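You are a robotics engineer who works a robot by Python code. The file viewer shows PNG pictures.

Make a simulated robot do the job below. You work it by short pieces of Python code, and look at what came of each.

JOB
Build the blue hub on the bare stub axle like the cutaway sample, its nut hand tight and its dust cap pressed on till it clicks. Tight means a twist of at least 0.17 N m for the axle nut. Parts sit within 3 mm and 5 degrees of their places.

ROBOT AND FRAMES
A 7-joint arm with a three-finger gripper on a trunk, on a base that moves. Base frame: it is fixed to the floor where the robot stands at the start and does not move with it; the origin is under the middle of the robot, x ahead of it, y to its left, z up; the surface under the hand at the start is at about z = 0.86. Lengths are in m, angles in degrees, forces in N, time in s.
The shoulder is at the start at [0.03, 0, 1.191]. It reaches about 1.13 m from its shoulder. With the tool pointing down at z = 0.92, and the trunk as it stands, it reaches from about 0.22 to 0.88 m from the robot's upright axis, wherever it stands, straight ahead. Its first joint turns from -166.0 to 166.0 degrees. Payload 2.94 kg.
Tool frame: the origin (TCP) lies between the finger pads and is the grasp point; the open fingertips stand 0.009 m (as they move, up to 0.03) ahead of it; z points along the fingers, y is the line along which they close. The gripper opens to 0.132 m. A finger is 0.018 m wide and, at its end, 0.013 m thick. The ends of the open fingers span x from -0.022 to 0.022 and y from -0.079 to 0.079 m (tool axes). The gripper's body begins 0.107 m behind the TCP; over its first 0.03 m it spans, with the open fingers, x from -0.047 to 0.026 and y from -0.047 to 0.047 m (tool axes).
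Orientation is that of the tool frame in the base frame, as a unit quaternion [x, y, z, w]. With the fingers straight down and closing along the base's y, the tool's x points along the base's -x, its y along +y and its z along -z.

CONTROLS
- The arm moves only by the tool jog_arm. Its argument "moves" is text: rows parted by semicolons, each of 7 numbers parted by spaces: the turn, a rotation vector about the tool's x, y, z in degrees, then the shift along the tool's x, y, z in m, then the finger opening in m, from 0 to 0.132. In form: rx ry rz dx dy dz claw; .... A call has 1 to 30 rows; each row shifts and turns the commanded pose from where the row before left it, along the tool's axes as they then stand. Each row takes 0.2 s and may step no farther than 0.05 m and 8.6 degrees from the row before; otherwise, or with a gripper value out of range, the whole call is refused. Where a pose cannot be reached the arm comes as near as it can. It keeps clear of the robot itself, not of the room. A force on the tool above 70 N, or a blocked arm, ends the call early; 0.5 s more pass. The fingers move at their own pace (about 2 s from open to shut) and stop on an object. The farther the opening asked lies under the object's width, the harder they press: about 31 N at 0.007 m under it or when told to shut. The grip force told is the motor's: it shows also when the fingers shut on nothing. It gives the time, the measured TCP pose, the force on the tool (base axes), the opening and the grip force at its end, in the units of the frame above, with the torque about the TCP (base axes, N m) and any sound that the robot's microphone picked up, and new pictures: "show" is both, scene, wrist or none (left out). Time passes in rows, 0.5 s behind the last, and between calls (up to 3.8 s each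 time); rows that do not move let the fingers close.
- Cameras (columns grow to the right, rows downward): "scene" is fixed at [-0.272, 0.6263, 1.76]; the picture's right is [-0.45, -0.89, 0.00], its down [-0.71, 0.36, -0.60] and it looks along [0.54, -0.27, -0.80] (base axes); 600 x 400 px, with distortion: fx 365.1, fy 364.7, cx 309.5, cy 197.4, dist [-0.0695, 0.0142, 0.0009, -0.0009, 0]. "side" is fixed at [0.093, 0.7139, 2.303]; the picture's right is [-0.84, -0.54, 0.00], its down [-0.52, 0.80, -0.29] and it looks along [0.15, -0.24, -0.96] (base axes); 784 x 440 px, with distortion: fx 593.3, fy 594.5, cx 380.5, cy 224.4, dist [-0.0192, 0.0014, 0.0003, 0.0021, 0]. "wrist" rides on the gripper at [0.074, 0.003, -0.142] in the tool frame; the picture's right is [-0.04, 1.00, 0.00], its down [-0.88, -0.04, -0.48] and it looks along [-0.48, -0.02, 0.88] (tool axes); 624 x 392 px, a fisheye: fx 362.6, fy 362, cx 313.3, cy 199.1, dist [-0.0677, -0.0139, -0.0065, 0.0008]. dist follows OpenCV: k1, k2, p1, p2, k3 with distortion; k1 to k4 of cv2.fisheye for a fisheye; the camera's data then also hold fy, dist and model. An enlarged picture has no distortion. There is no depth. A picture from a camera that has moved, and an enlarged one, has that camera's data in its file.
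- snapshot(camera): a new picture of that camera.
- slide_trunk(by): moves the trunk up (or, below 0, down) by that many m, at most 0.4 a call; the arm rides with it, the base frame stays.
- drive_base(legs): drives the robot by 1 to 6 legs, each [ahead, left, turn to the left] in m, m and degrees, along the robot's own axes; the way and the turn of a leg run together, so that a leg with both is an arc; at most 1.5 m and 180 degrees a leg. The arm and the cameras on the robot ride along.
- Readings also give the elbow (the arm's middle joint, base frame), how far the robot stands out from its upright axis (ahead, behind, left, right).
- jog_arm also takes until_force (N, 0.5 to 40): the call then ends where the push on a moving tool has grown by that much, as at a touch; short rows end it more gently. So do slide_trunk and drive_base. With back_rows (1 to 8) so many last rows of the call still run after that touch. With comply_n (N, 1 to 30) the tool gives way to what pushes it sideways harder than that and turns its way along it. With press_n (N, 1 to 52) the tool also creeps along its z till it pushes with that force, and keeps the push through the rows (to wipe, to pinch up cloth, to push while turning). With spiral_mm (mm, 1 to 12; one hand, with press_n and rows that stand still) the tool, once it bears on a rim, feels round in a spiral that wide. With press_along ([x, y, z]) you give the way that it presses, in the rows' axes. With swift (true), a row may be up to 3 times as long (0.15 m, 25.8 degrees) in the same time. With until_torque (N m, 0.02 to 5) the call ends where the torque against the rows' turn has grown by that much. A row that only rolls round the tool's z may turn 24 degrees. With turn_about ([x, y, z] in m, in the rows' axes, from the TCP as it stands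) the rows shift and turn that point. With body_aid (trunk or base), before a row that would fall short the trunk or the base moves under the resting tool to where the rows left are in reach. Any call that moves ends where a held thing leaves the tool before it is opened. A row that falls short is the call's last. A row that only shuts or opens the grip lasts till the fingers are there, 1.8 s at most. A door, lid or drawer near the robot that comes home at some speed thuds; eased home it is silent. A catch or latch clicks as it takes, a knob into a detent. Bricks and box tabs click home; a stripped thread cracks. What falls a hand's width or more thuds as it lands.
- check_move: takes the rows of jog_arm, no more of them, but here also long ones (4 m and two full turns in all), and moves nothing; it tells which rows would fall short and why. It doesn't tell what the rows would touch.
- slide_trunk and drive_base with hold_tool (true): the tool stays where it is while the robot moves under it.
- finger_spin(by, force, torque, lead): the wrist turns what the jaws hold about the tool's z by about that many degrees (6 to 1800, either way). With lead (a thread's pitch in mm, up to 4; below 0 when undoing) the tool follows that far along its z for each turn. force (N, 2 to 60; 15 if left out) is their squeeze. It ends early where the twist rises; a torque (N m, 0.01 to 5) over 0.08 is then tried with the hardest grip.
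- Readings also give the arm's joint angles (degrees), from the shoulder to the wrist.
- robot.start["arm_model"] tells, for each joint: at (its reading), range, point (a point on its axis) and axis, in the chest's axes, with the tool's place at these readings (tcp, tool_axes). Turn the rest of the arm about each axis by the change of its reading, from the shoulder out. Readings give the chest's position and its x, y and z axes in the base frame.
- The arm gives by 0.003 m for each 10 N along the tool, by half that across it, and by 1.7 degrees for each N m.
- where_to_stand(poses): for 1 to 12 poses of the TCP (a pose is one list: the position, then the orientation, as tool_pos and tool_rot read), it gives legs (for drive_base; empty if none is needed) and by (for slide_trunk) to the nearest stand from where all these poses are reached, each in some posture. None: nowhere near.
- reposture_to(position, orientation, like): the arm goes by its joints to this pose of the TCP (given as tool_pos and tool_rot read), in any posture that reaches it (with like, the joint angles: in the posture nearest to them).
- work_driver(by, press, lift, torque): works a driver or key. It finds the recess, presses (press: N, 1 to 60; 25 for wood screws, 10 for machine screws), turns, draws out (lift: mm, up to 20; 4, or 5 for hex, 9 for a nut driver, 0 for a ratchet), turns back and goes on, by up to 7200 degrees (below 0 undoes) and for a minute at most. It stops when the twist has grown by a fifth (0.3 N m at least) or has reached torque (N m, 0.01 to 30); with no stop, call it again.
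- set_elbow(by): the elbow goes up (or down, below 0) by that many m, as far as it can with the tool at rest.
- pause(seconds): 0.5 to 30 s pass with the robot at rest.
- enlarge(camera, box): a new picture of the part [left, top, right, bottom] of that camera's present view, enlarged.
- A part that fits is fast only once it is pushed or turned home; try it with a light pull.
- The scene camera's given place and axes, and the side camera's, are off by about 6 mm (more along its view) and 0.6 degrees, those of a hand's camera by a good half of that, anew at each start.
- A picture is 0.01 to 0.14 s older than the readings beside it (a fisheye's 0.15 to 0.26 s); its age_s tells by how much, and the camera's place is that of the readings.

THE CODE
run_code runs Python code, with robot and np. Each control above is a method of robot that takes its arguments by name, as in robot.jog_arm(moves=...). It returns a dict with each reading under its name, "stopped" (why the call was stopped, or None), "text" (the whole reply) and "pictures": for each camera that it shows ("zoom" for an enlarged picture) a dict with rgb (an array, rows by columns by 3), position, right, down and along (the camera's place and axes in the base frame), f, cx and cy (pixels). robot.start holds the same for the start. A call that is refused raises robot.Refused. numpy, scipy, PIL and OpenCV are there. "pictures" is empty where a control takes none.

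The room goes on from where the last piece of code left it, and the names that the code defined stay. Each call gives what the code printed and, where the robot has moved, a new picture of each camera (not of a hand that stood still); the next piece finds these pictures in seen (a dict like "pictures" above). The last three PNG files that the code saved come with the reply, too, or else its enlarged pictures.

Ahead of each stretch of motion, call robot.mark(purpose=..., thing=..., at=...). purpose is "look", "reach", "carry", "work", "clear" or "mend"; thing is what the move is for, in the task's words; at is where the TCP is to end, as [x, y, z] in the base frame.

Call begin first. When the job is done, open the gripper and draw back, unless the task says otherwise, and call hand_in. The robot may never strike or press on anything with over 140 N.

Request:
begin()

```text
The code runs in /workdir/runs/start0.
time_s: 0.0
tool_pos: [0.4267, 0.3365, 1.2648]
tool_rot: [0.0, 1.0, 0.0, -0.001]
wrist_force: [-0.7, -0.2, -0.8]
moment: [0.0, -0.03, -0.03]
gripper_width: 0.132
grip_force: 0.1
joint angles: [-40.1, 0.9, 15.9, 90.1, 0.0, 73.0, 40.1]
elbow: [0.1123, 0.0686, 1.616]
trunk travel left (down, up): [-0.254, 0.286]
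robot x, y, heading: [0.0006, -0.0002, 0.3]
stands out: [0.487, 0.27, 0.425, 0.27]
chest position: [0.0034, 0.0042, 1.1891]
chest axes: [[1.0, 0.0, -0.003], [0.0, 1.0, -0.0031], [0.003, 0.0031, 1.0]]
at 0 s; pictures: scene, wrist, side
```

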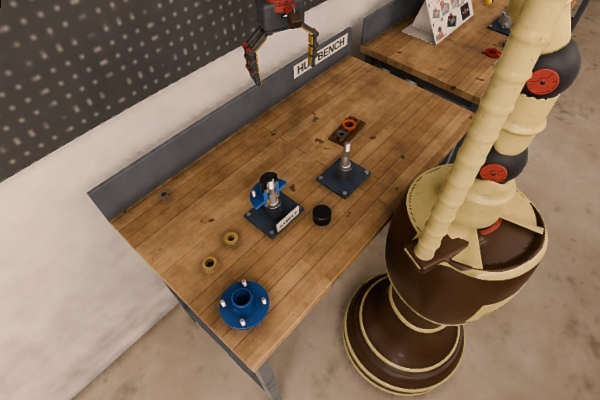

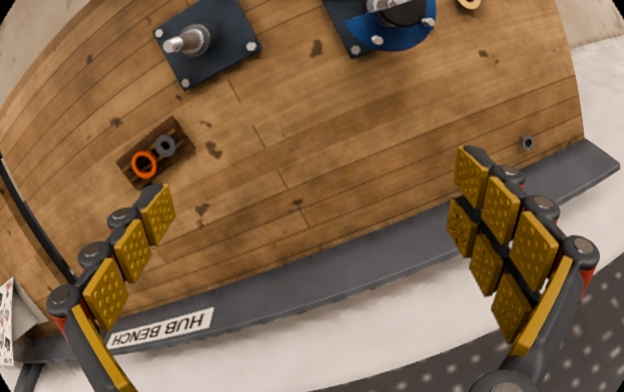

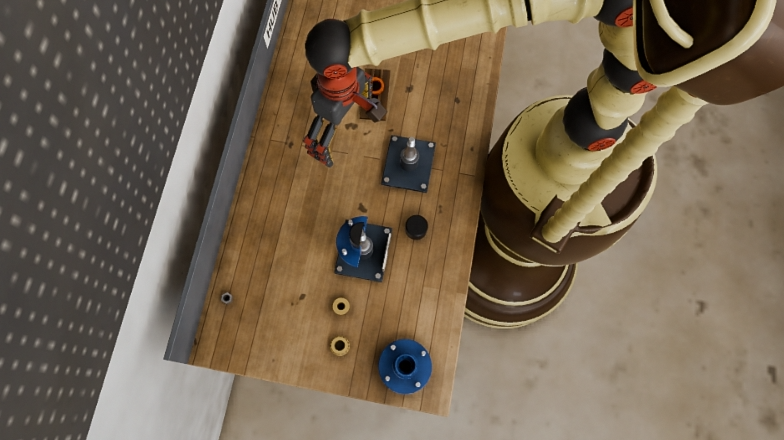

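```python
from PIL import Image
print(robot.start.keys())
print(robot.start['arm_model'])
for k,v in robot.start['pictures'].items():
    print(k,{a:(b if a!='rgb' else b.shape) for a,b in v.items()})
def sv(p,name):
    Image.fromarray(p['rgb']).save(name)
r=robot.enlarge(camera='scene',box=[235,160,315,245]); z1=r['pictures']['zoom']; print(r['text']); print({a:(b if a!='rgb' else b.shape) for a,b in z1.items()}); sv(z1,'a.png')
r=robot.enlarge(camera='side',box=[320,205,410,295]); z2=r['pictures']['zoom']; sv(z2,'b.png')
r=robot.enlarge(camera='wrist',box=[320,0,460,90]); z3=r['pictures']['zoom']; sv(z3,'c.png')
```

```text
dict_keys(['stopped', 'text', 'time_s', 'tool_pos', 'tool_rot', 'wrist_force', 'moment', 'gripper_width', 'grip_force', 'joint angles', 'elbow', 'trunk travel left (down, up)', 'robot x, y, heading', 'stands out', 'chest position', 'chest axes', 'pictures', 'arm_model'])
{'at': [-40.14, 0.85, 15.87, 90.11, 0.02, 73.01, 40.13], 'range': [[-164.0, 164.0], [-84.0, 118.0], [-26.0, 95.0], [2.0, 147.0], [-164.0, 164.0], [-115.0, 115.0], [-172.0, 172.0]], 'point': [[0.027, -0.0031, -0.1768], [0.0264, -0.0036, 0.0011], [0.0283, -0.0022, 0.2247], [0.1073, 0.0643, 0.4274], [0.2132, 0.1536, 0.4295], [0.4188, 0.3271, 0.3494], [0.4192, 0.3274, 0.2794]], 'axis': [[0.003, 0.0031, -1.0], [-0.6447, 0.7645, 0.0004], [-0.6447, 0.7645, 0.0004], [-0.6447, 0.7645, 0.0004], [0.7326, 0.6179, -0.2854], [-0.6446, 0.7645, 0.0007], [0.005, 0.0051, -1.0]], 'slides': [False, False, False, False, False, False, False], 'tcp': [0.4202, 0.3284, 0.0814], 'tool_axes': [[-1.0, 0.0, -0.005], [-0.0001, 1.0, 0.0051], [0.005, 0.0051, -1.0]]}
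scene {'position': array([-0.272 ,  0.6263,  1.76  ]), 'right': array([-0.4481, -0.894 ,  0.    ]), 'down': array([-0.7119,  0.3569, -0.6048]), 'along': array([ 0.5407, -0.271 , -0.7964]), 'f': 365.1, 'cx': 309.5, 'cy': 197.4, 'fy': 364.7, 'dist': array([-0.0695,  0.0142,  0.0009, -0.0009,  0.    ]), 'model': 'radial', 'age_s': 0.039, 'rgb': (400, 600, 3)}
wrist {'position': array([0.3553, 0.3396, 1.4083]), 'right': array([ 0.0434,  0.9991, -0.002 ]), 'down': array([ 0.8797, -0.0372,  0.4739]), 'along': array([ 0.4734, -0.0223, -0.8805]), 'f': 362.6, 'cx': 313.3, 'cy': 199.1, 'fy': 362.0, 'dist': array([-0.0677, -0.0139, -0.0065,  0.0008]), 'model': 'fisheye', 'age_s': 0.208, 'rgb': (392, 624, 3)}
side {'position': array([0.093 , 0.7139, 2.303 ]), 'right': array([-0.8396, -0.5432,  0.    ]), 'down': array([-0.5206,  0.8047, -0.2853]), 'along': array([ 0.155 , -0.2396, -0.9584]), 'f': 593.3, 'cx': 380.5, 'cy': 224.4, 'fy': 594.5, 'dist': array([-0.0192,  0.0014,  0.0003,  0.0021,  0.    ]), 'model': 'radial', 'age_s': 0.021, 'rgb': (440, 784, 3)}
4.63 times; it has an f, cx and cy of its own
{'position': array([-0.272 ,  0.6263,  1.76  ]), 'right': array([-0.4481, -0.894 ,  0.    ]), 'down': array([-0.7119,  0.3569, -0.6048]), 'along': array([ 0.5407, -0.271 , -0.7964]), 'f': 1692.0, 'cx': 460.3, 'cy': 174.1, 'age_s': 0.039, 'rgb': (396, 600, 3)}
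at 0 s; pictures: a.png, b.png, c.png
```

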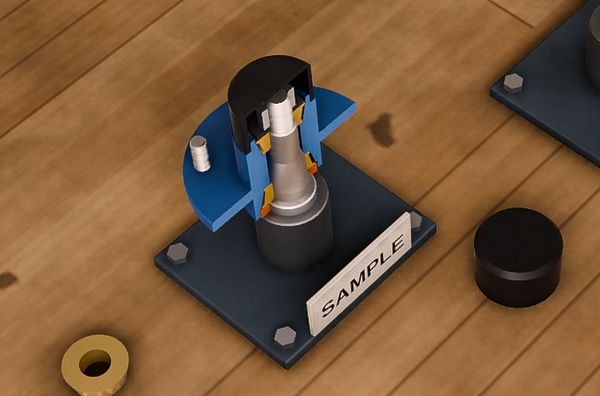

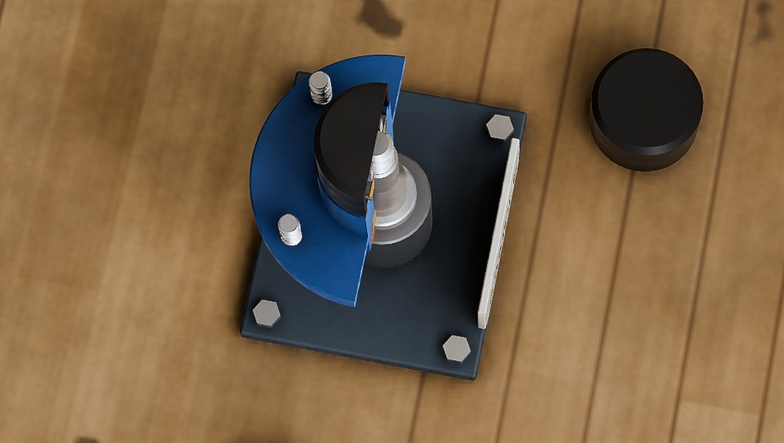

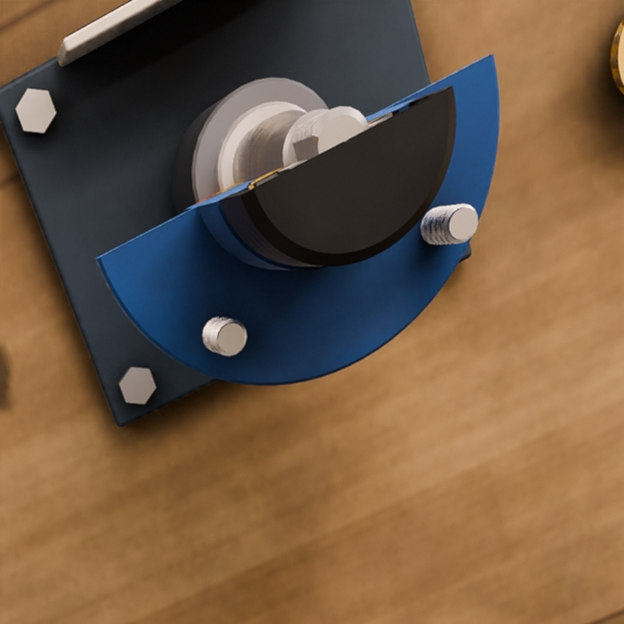

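```python
Z={}
def zoom(cam,box,name,scale=1):
    r=robot.enlarge(camera=cam,box=box); z=r['pictures']['zoom']; Z[name]=z
    im=Image.fromarray(z['rgb'])
    if scale!=1: im=im.resize((int(im.width*scale),int(im.height*scale)),Image.LANCZOS)
    im.save(name+'.png'); print(name,r['text'],z['f'],z['cx'],z['cy'],z['rgb'].shape)
    return z
zoom('scene',[245,168,293,216],'s_sample',2)
zoom('scene',[316,112,376,160],'s_tray',2)
zoom('scene',[312,136,376,200],'s_axle',2)
```

```text
s_sample 8.22 times; it has an f, cx and cy of its own 3000.2 633.5 242.7 (396, 600, 3)
s_tray 8.14 times; it has an f, cx and cy of its own 2973.3 0.9 701.0 (396, 600, 3)
s_axle 6.14 times; it has an f, cx and cy of its own 2243.1 86.7 379.5 (396, 600, 3)
at 0 s; pictures: s_sample.png, s_tray.png, s_axle.png
```

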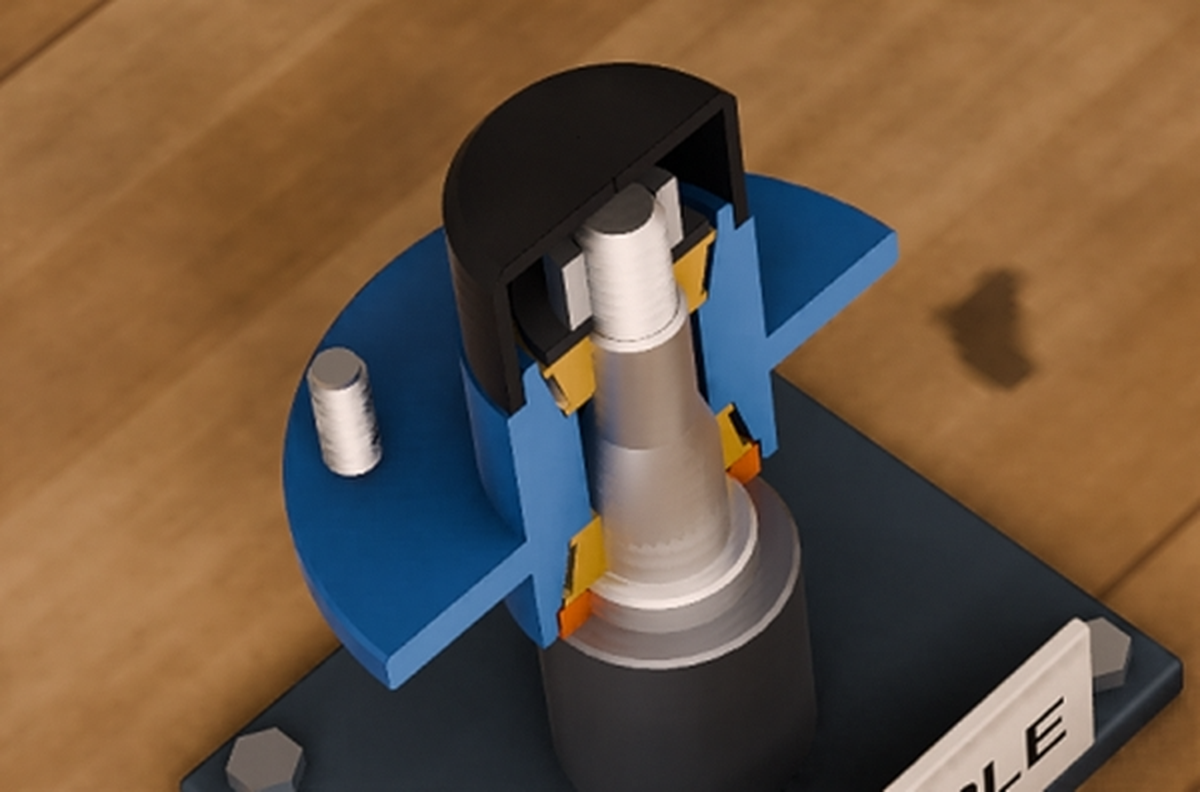

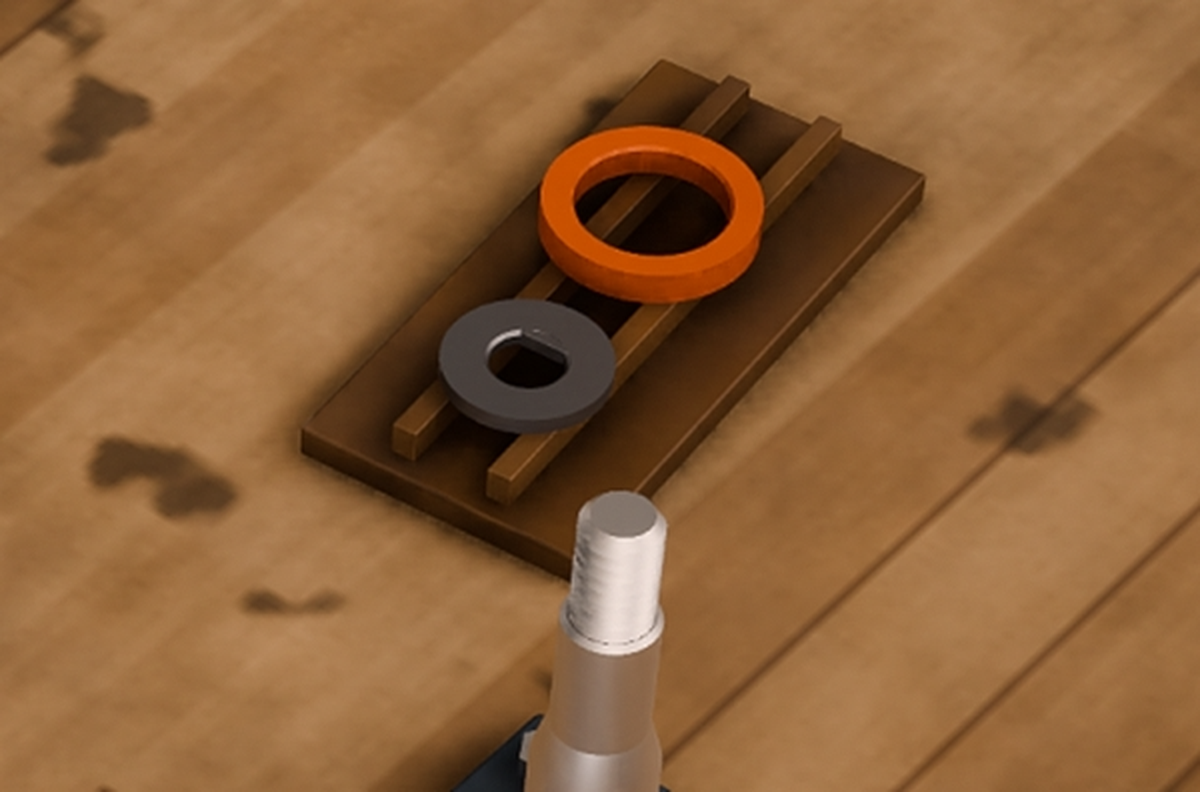

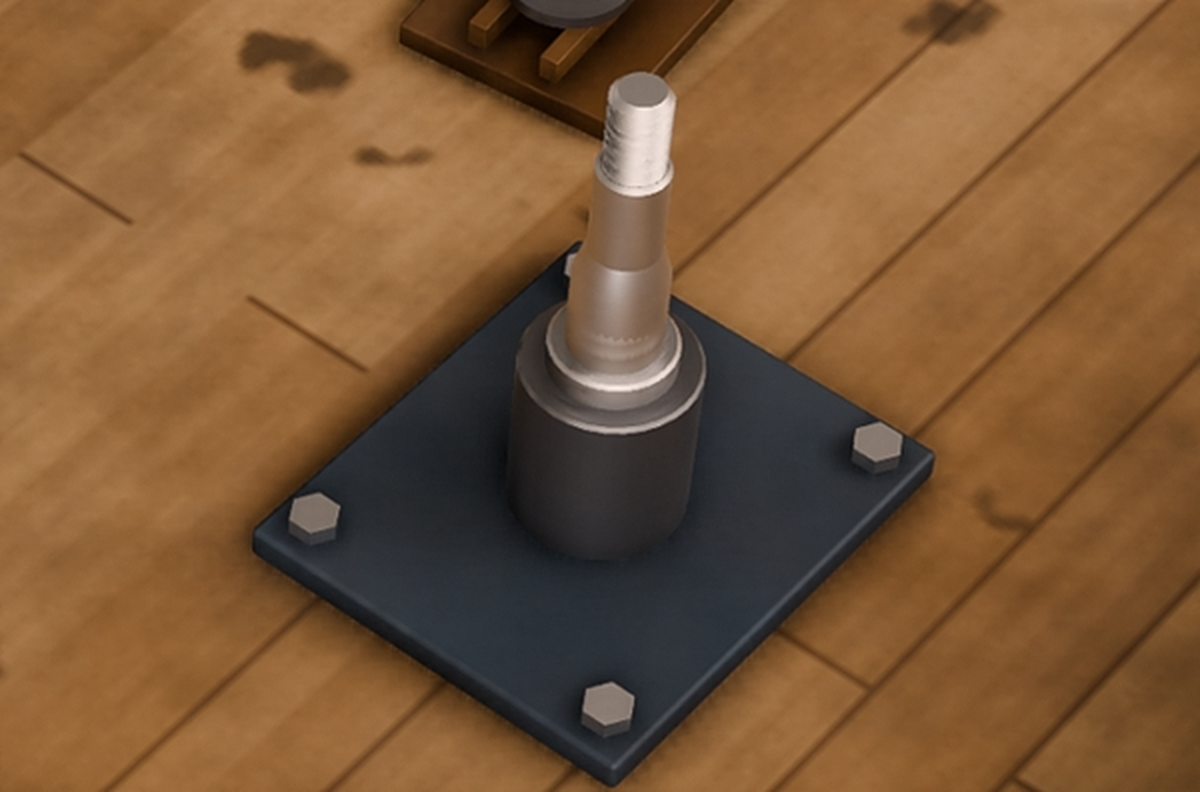

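```python
zoom('scene',[195,226,245,278],'s_bear',2)
zoom('scene',[212,274,276,336],'s_hub',2)
zoom('scene',[148,182,180,206],'s_nut',2)
```

```text
s_bear 7.51 times; it has an f, cx and cy of its own 2741.5 975.9 -215.4 (396, 600, 3)
s_hub 6.22 times; it has an f, cx and cy of its own 2270.8 711.4 -478.5 (396, 600, 3)
s_nut 14.61 times; it has an f, cx and cy of its own 5332.7 2447.1 248.8 (396, 600, 3)
at 0 s; pictures: s_bear.png, s_hub.png, s_nut.png
```

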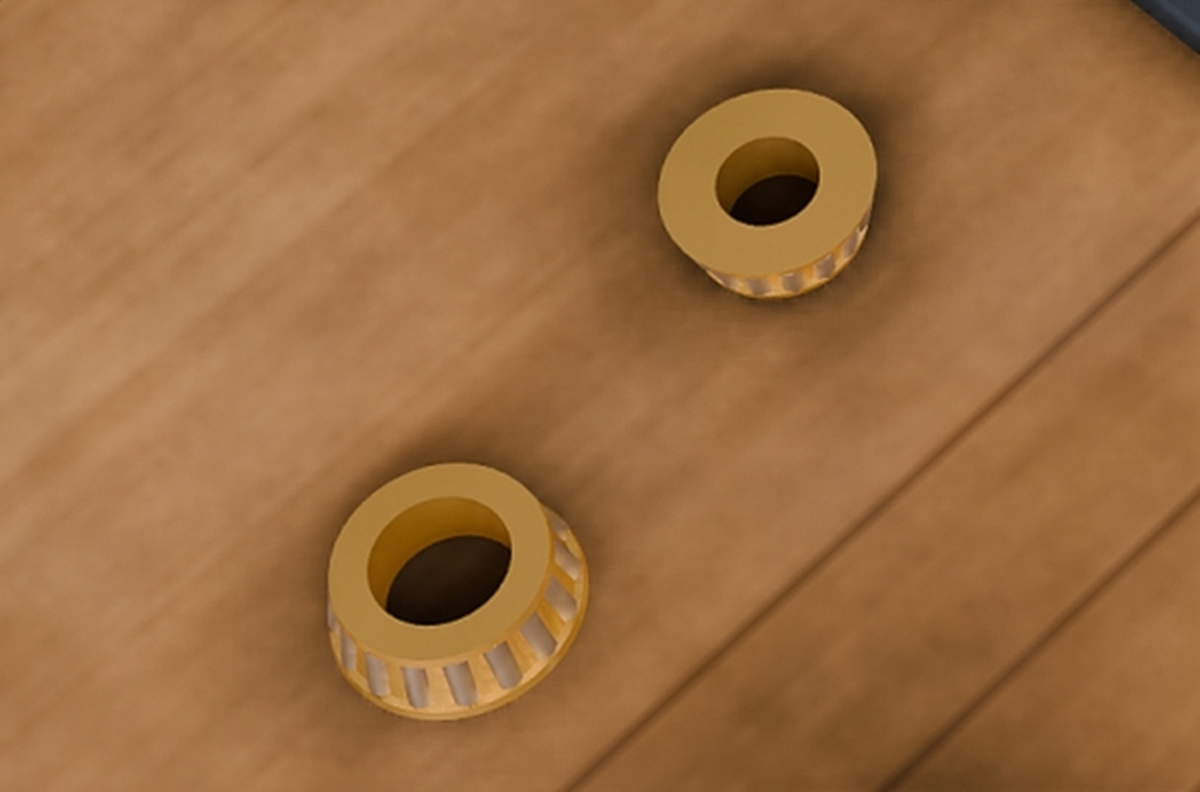

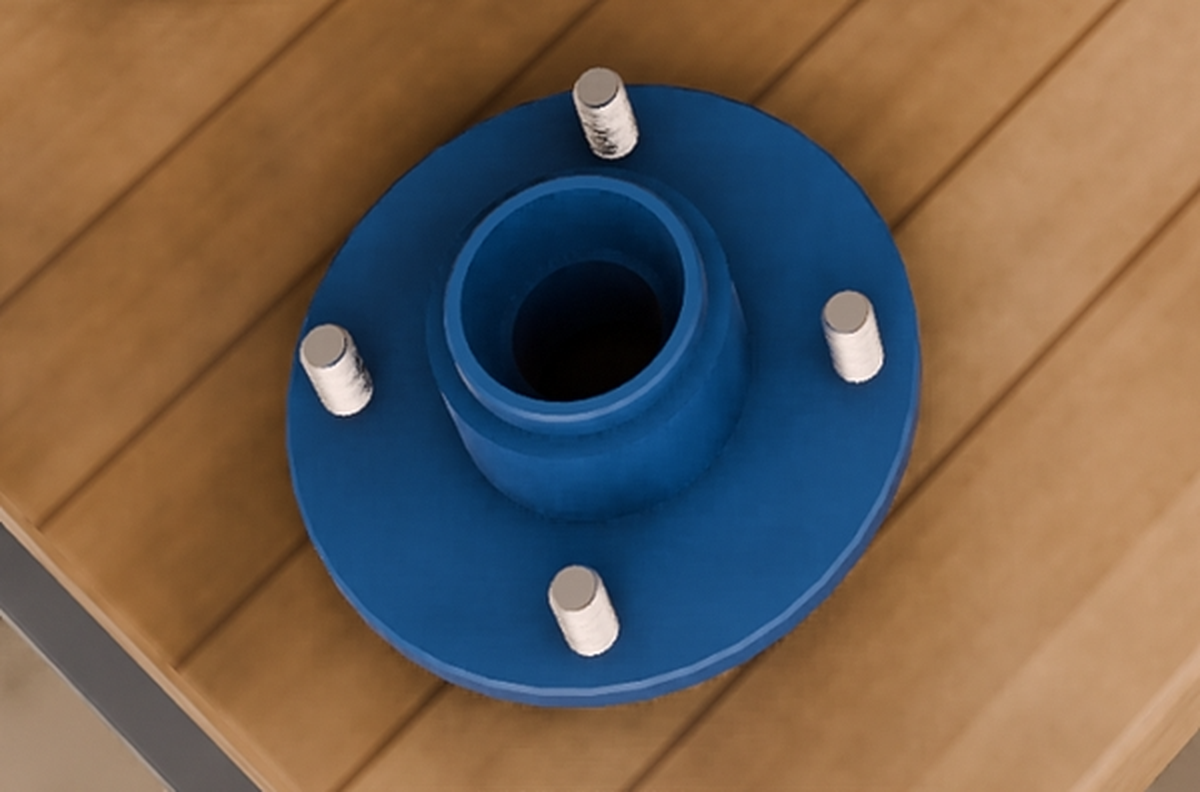

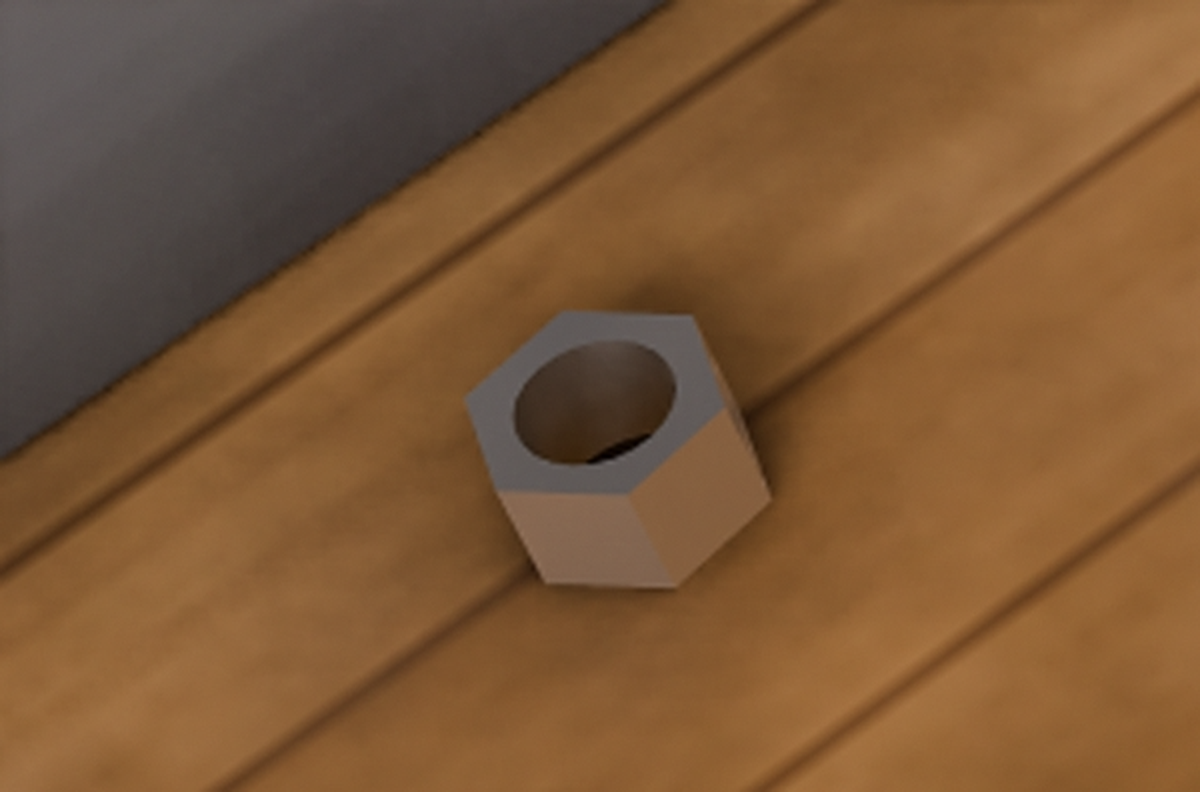

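```python
zoom('side',[315,290,370,362],'d_bear',1.6)
zoom('side',[370,330,440,400],'d_hub',1.6)
zoom('side',[376,128,444,198],'d_axle',1.6)
```

```text
d_bear 6.15 times; it has an f, cx and cy of its own 3649.8 626.5 -402.9 (443, 784, 3)
d_hub 6.33 times; it has an f, cx and cy of its own 3754.4 237.5 -667.1 (443, 784, 3)
d_axle 6.34 times; it has an f, cx and cy of its own 3763.4 205.0 610.6 (443, 784, 3)
at 0 s; pictures: d_bear.png, d_hub.png, d_axle.png
```

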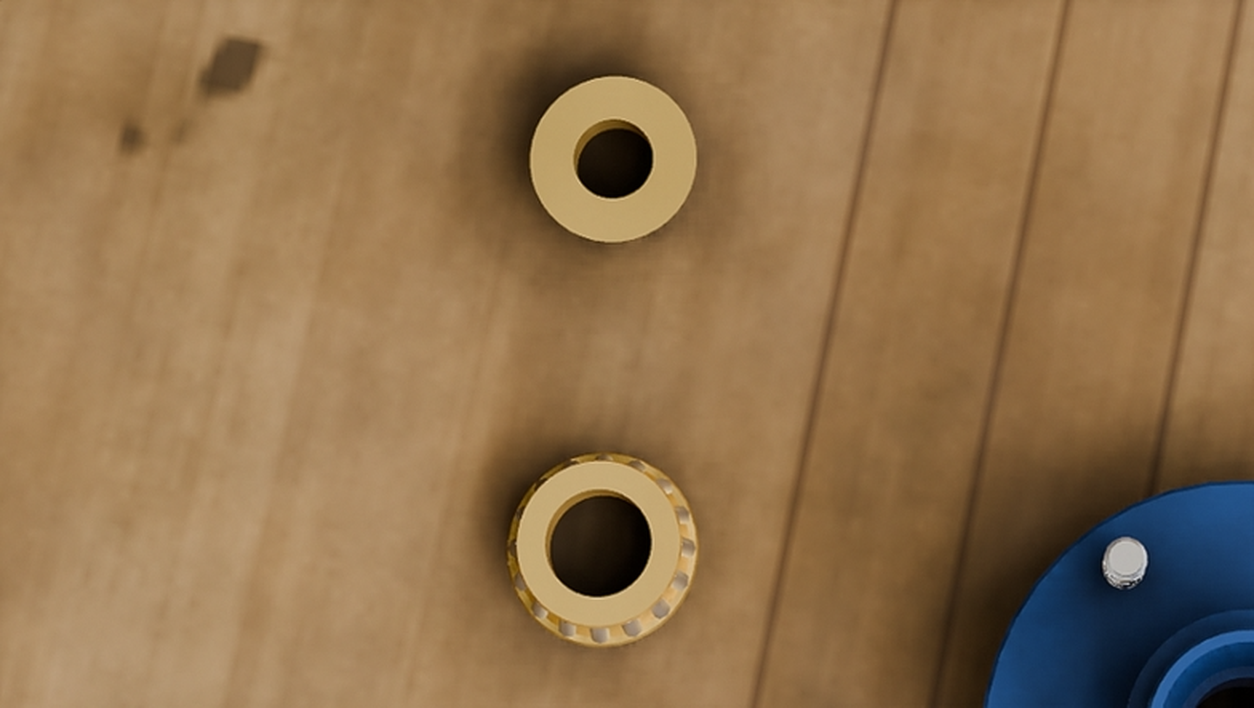

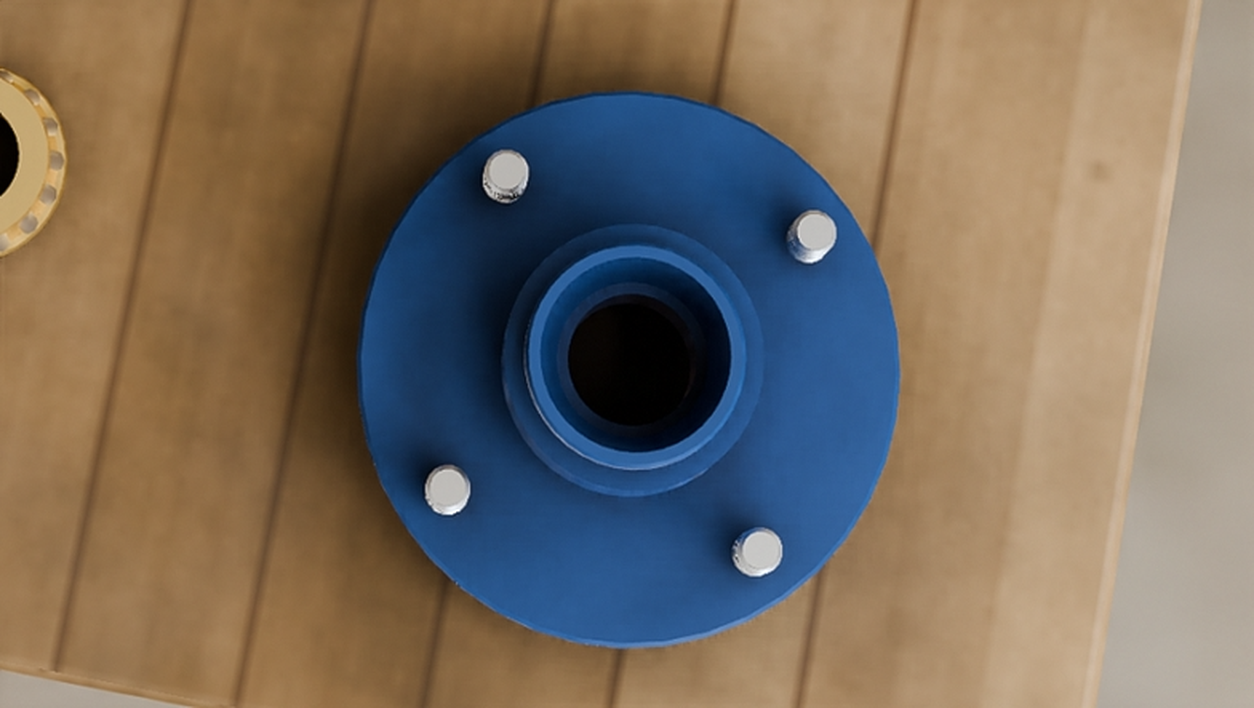

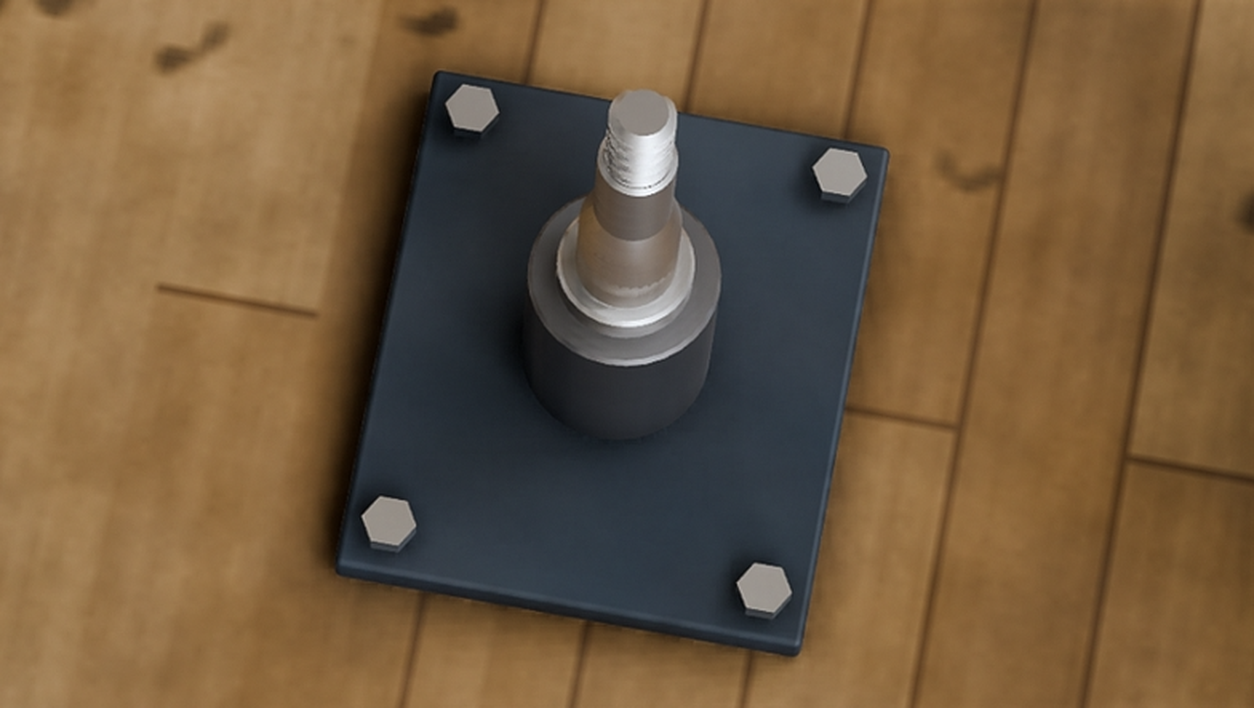

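```python
zoom('wrist',[152,10,222,80],'w_axle',1.6)
zoom('wrist',[112,112,196,196],'w_tray',1.6)
zoom('wrist',[507,122,547,162],'w_nut',1.6)
```

```text
w_axle 5.64 times; it has an f, cx and cy of its own 2044.9 1163.3 1348.3 (624, 624, 3)
w_tray 5.36 times; it has an f, cx and cy of its own 1942.5 1279.9 597.8 (624, 624, 3)
w_nut 6.42 times; it has an f, cx and cy of its own 2327.8 -1340.2 759.0 (624, 624, 3)
at 0 s; pictures: w_axle.png, w_tray.png, w_nut.png
```

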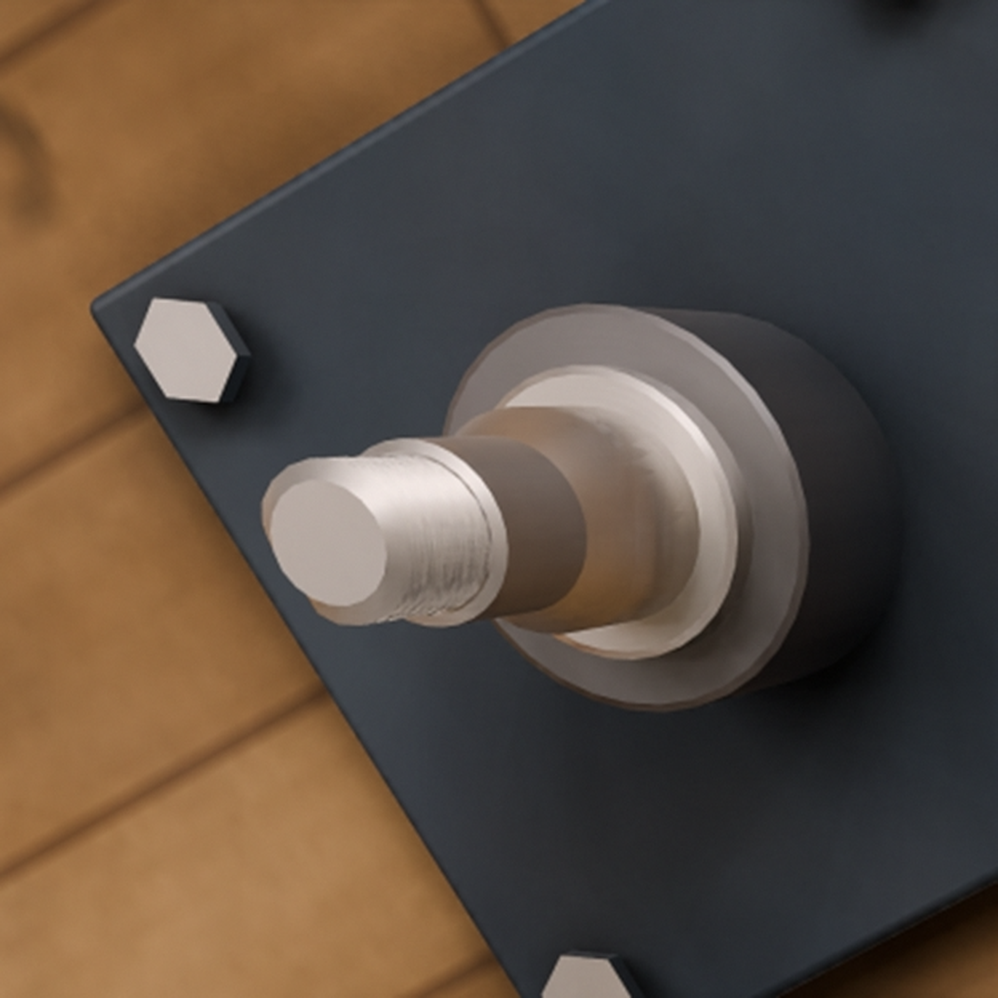

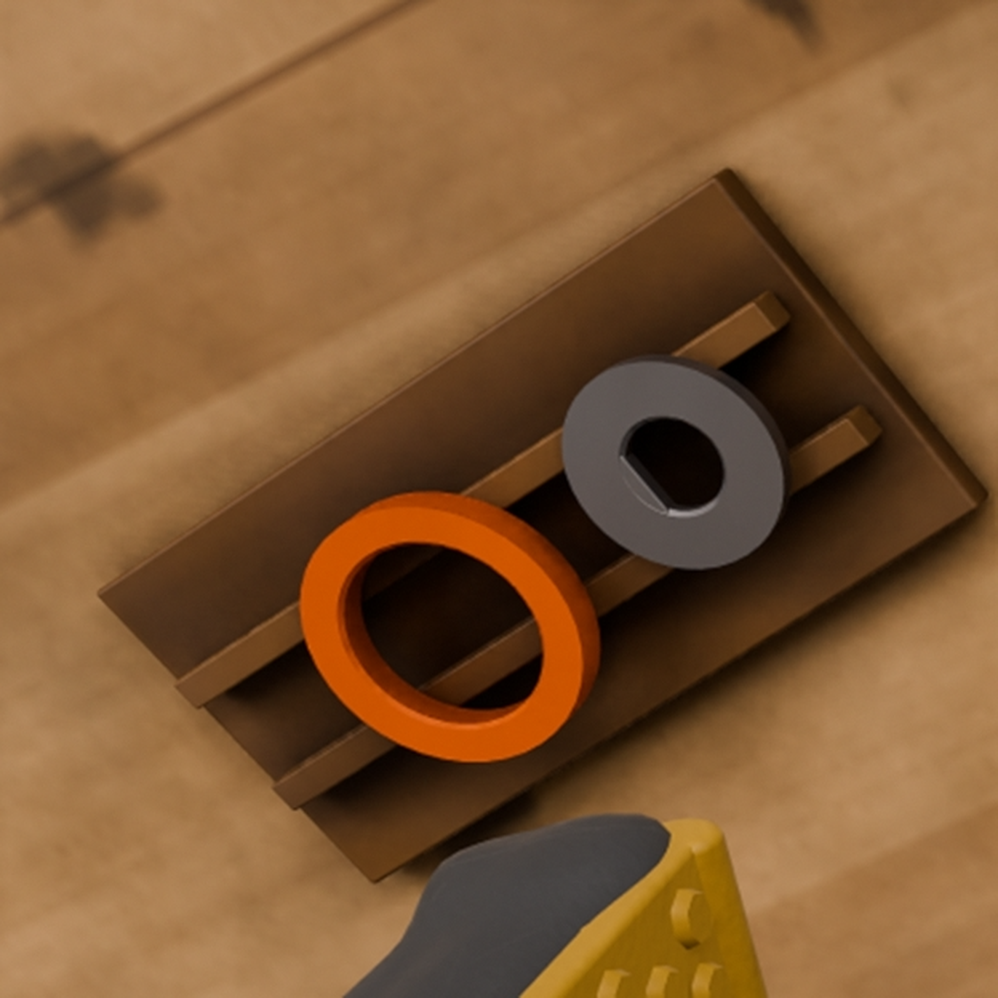

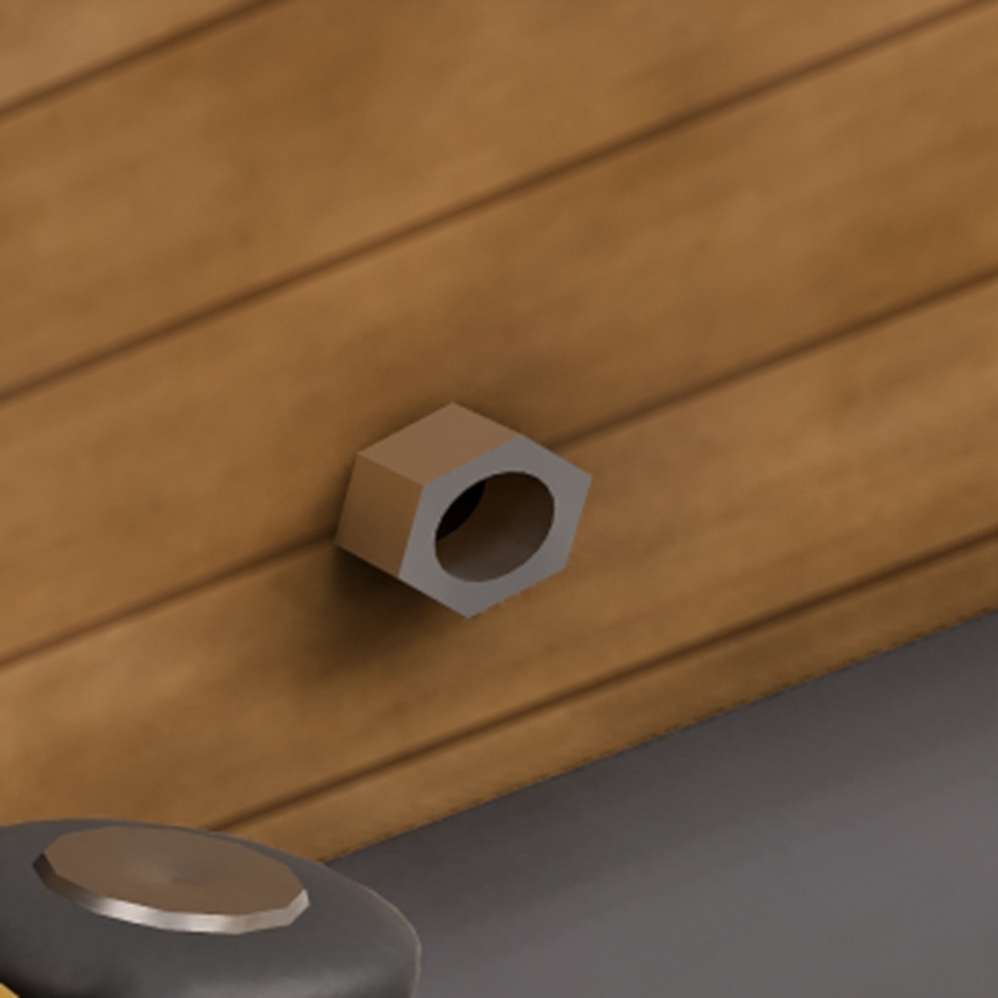

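```python
zoom('side',[345,62,405,128],'d_tray',1.6)
zoom('side',[196,268,256,328],'d_nut',1.6)
zoom('side',[386,197,446,257],'d_cap',1.6)
```

```text
d_tray 6.70 times; it has an f, cx and cy of its own 3977.8 429.5 1088.7 (443, 784, 3)
d_nut 7.38 times; it has an f, cx and cy of its own 4376.7 1535.9 -321.8 (443, 784, 3)
d_cap 7.40 times; it has an f, cx and cy of its own 4388.9 129.3 202.4 (443, 784, 3)
at 0 s; pictures: d_tray.png, d_nut.png, d_cap.png
```

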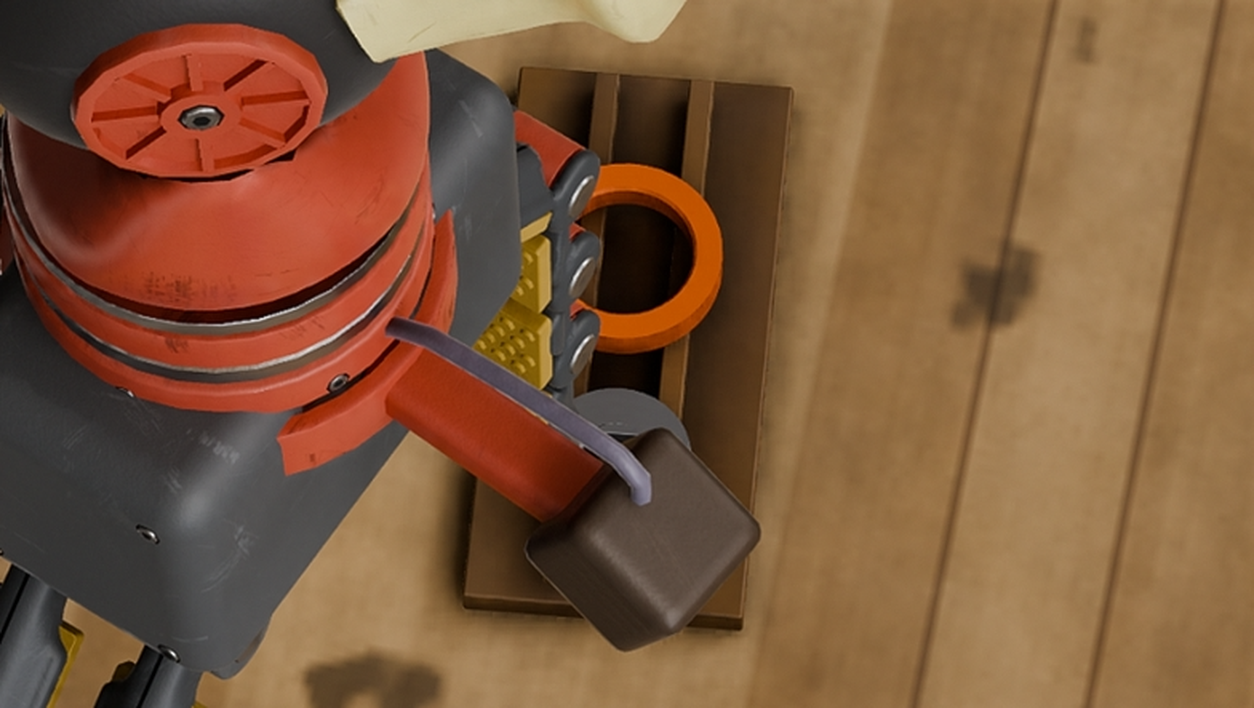

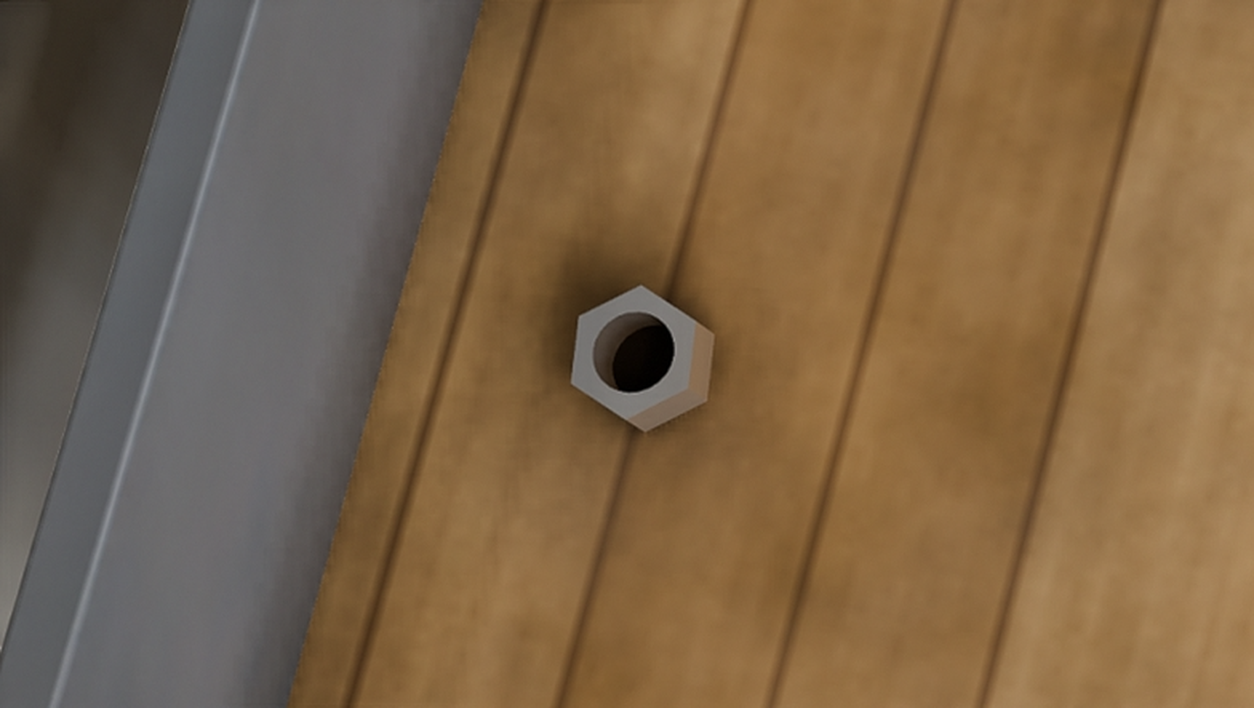

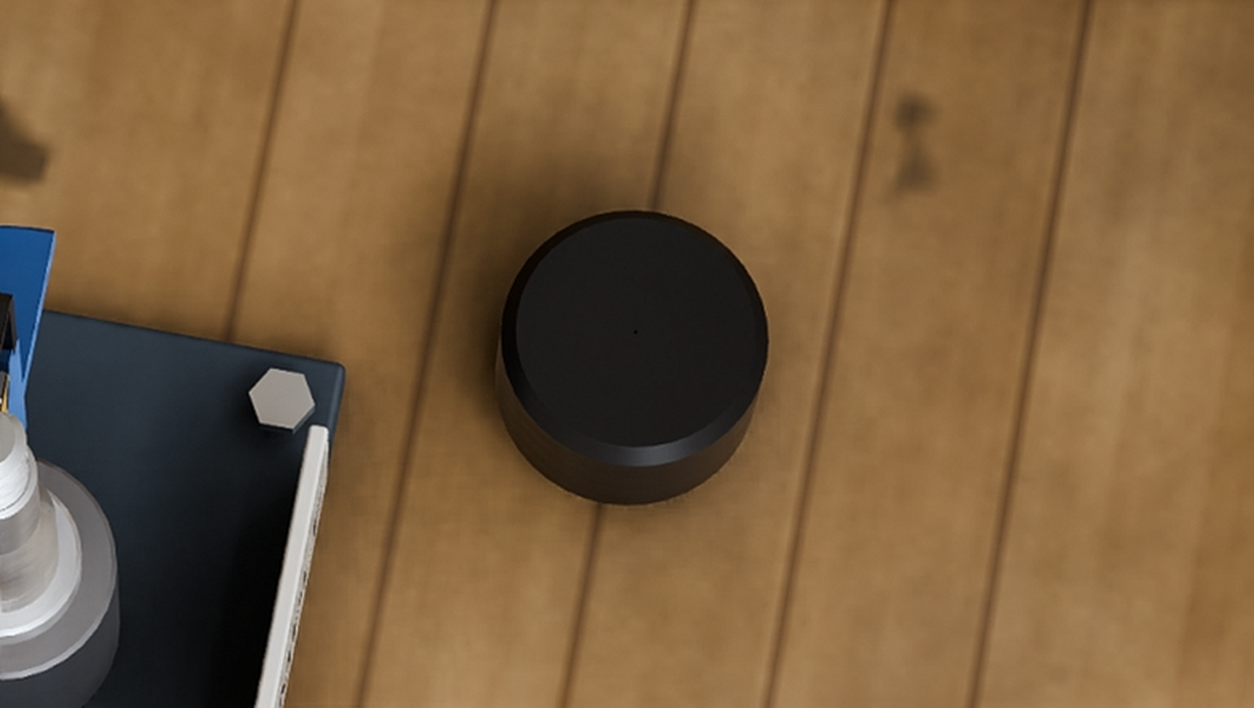

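```python
zoom('scene',[292,186,352,246],'s_cap',2)
zoom('scene',[225,0,335,95],'s_grip',2)
zoom('side',[285,70,395,175],'d_grip',1.6)
```

```text
s_cap 6.57 times; it has an f, cx and cy of its own 2399.4 217.5 75.1 (396, 600, 3)
s_grip 3.98 times; it has an f, cx and cy of its own 1454.0 420.0 806.7 (396, 600, 3)
d_grip 4.21 times; it has an f, cx and cy of its own 2500.0 563.3 651.1 (443, 784, 3)
at 0 s; pictures: s_cap.png, s_grip.png, d_grip.png
```

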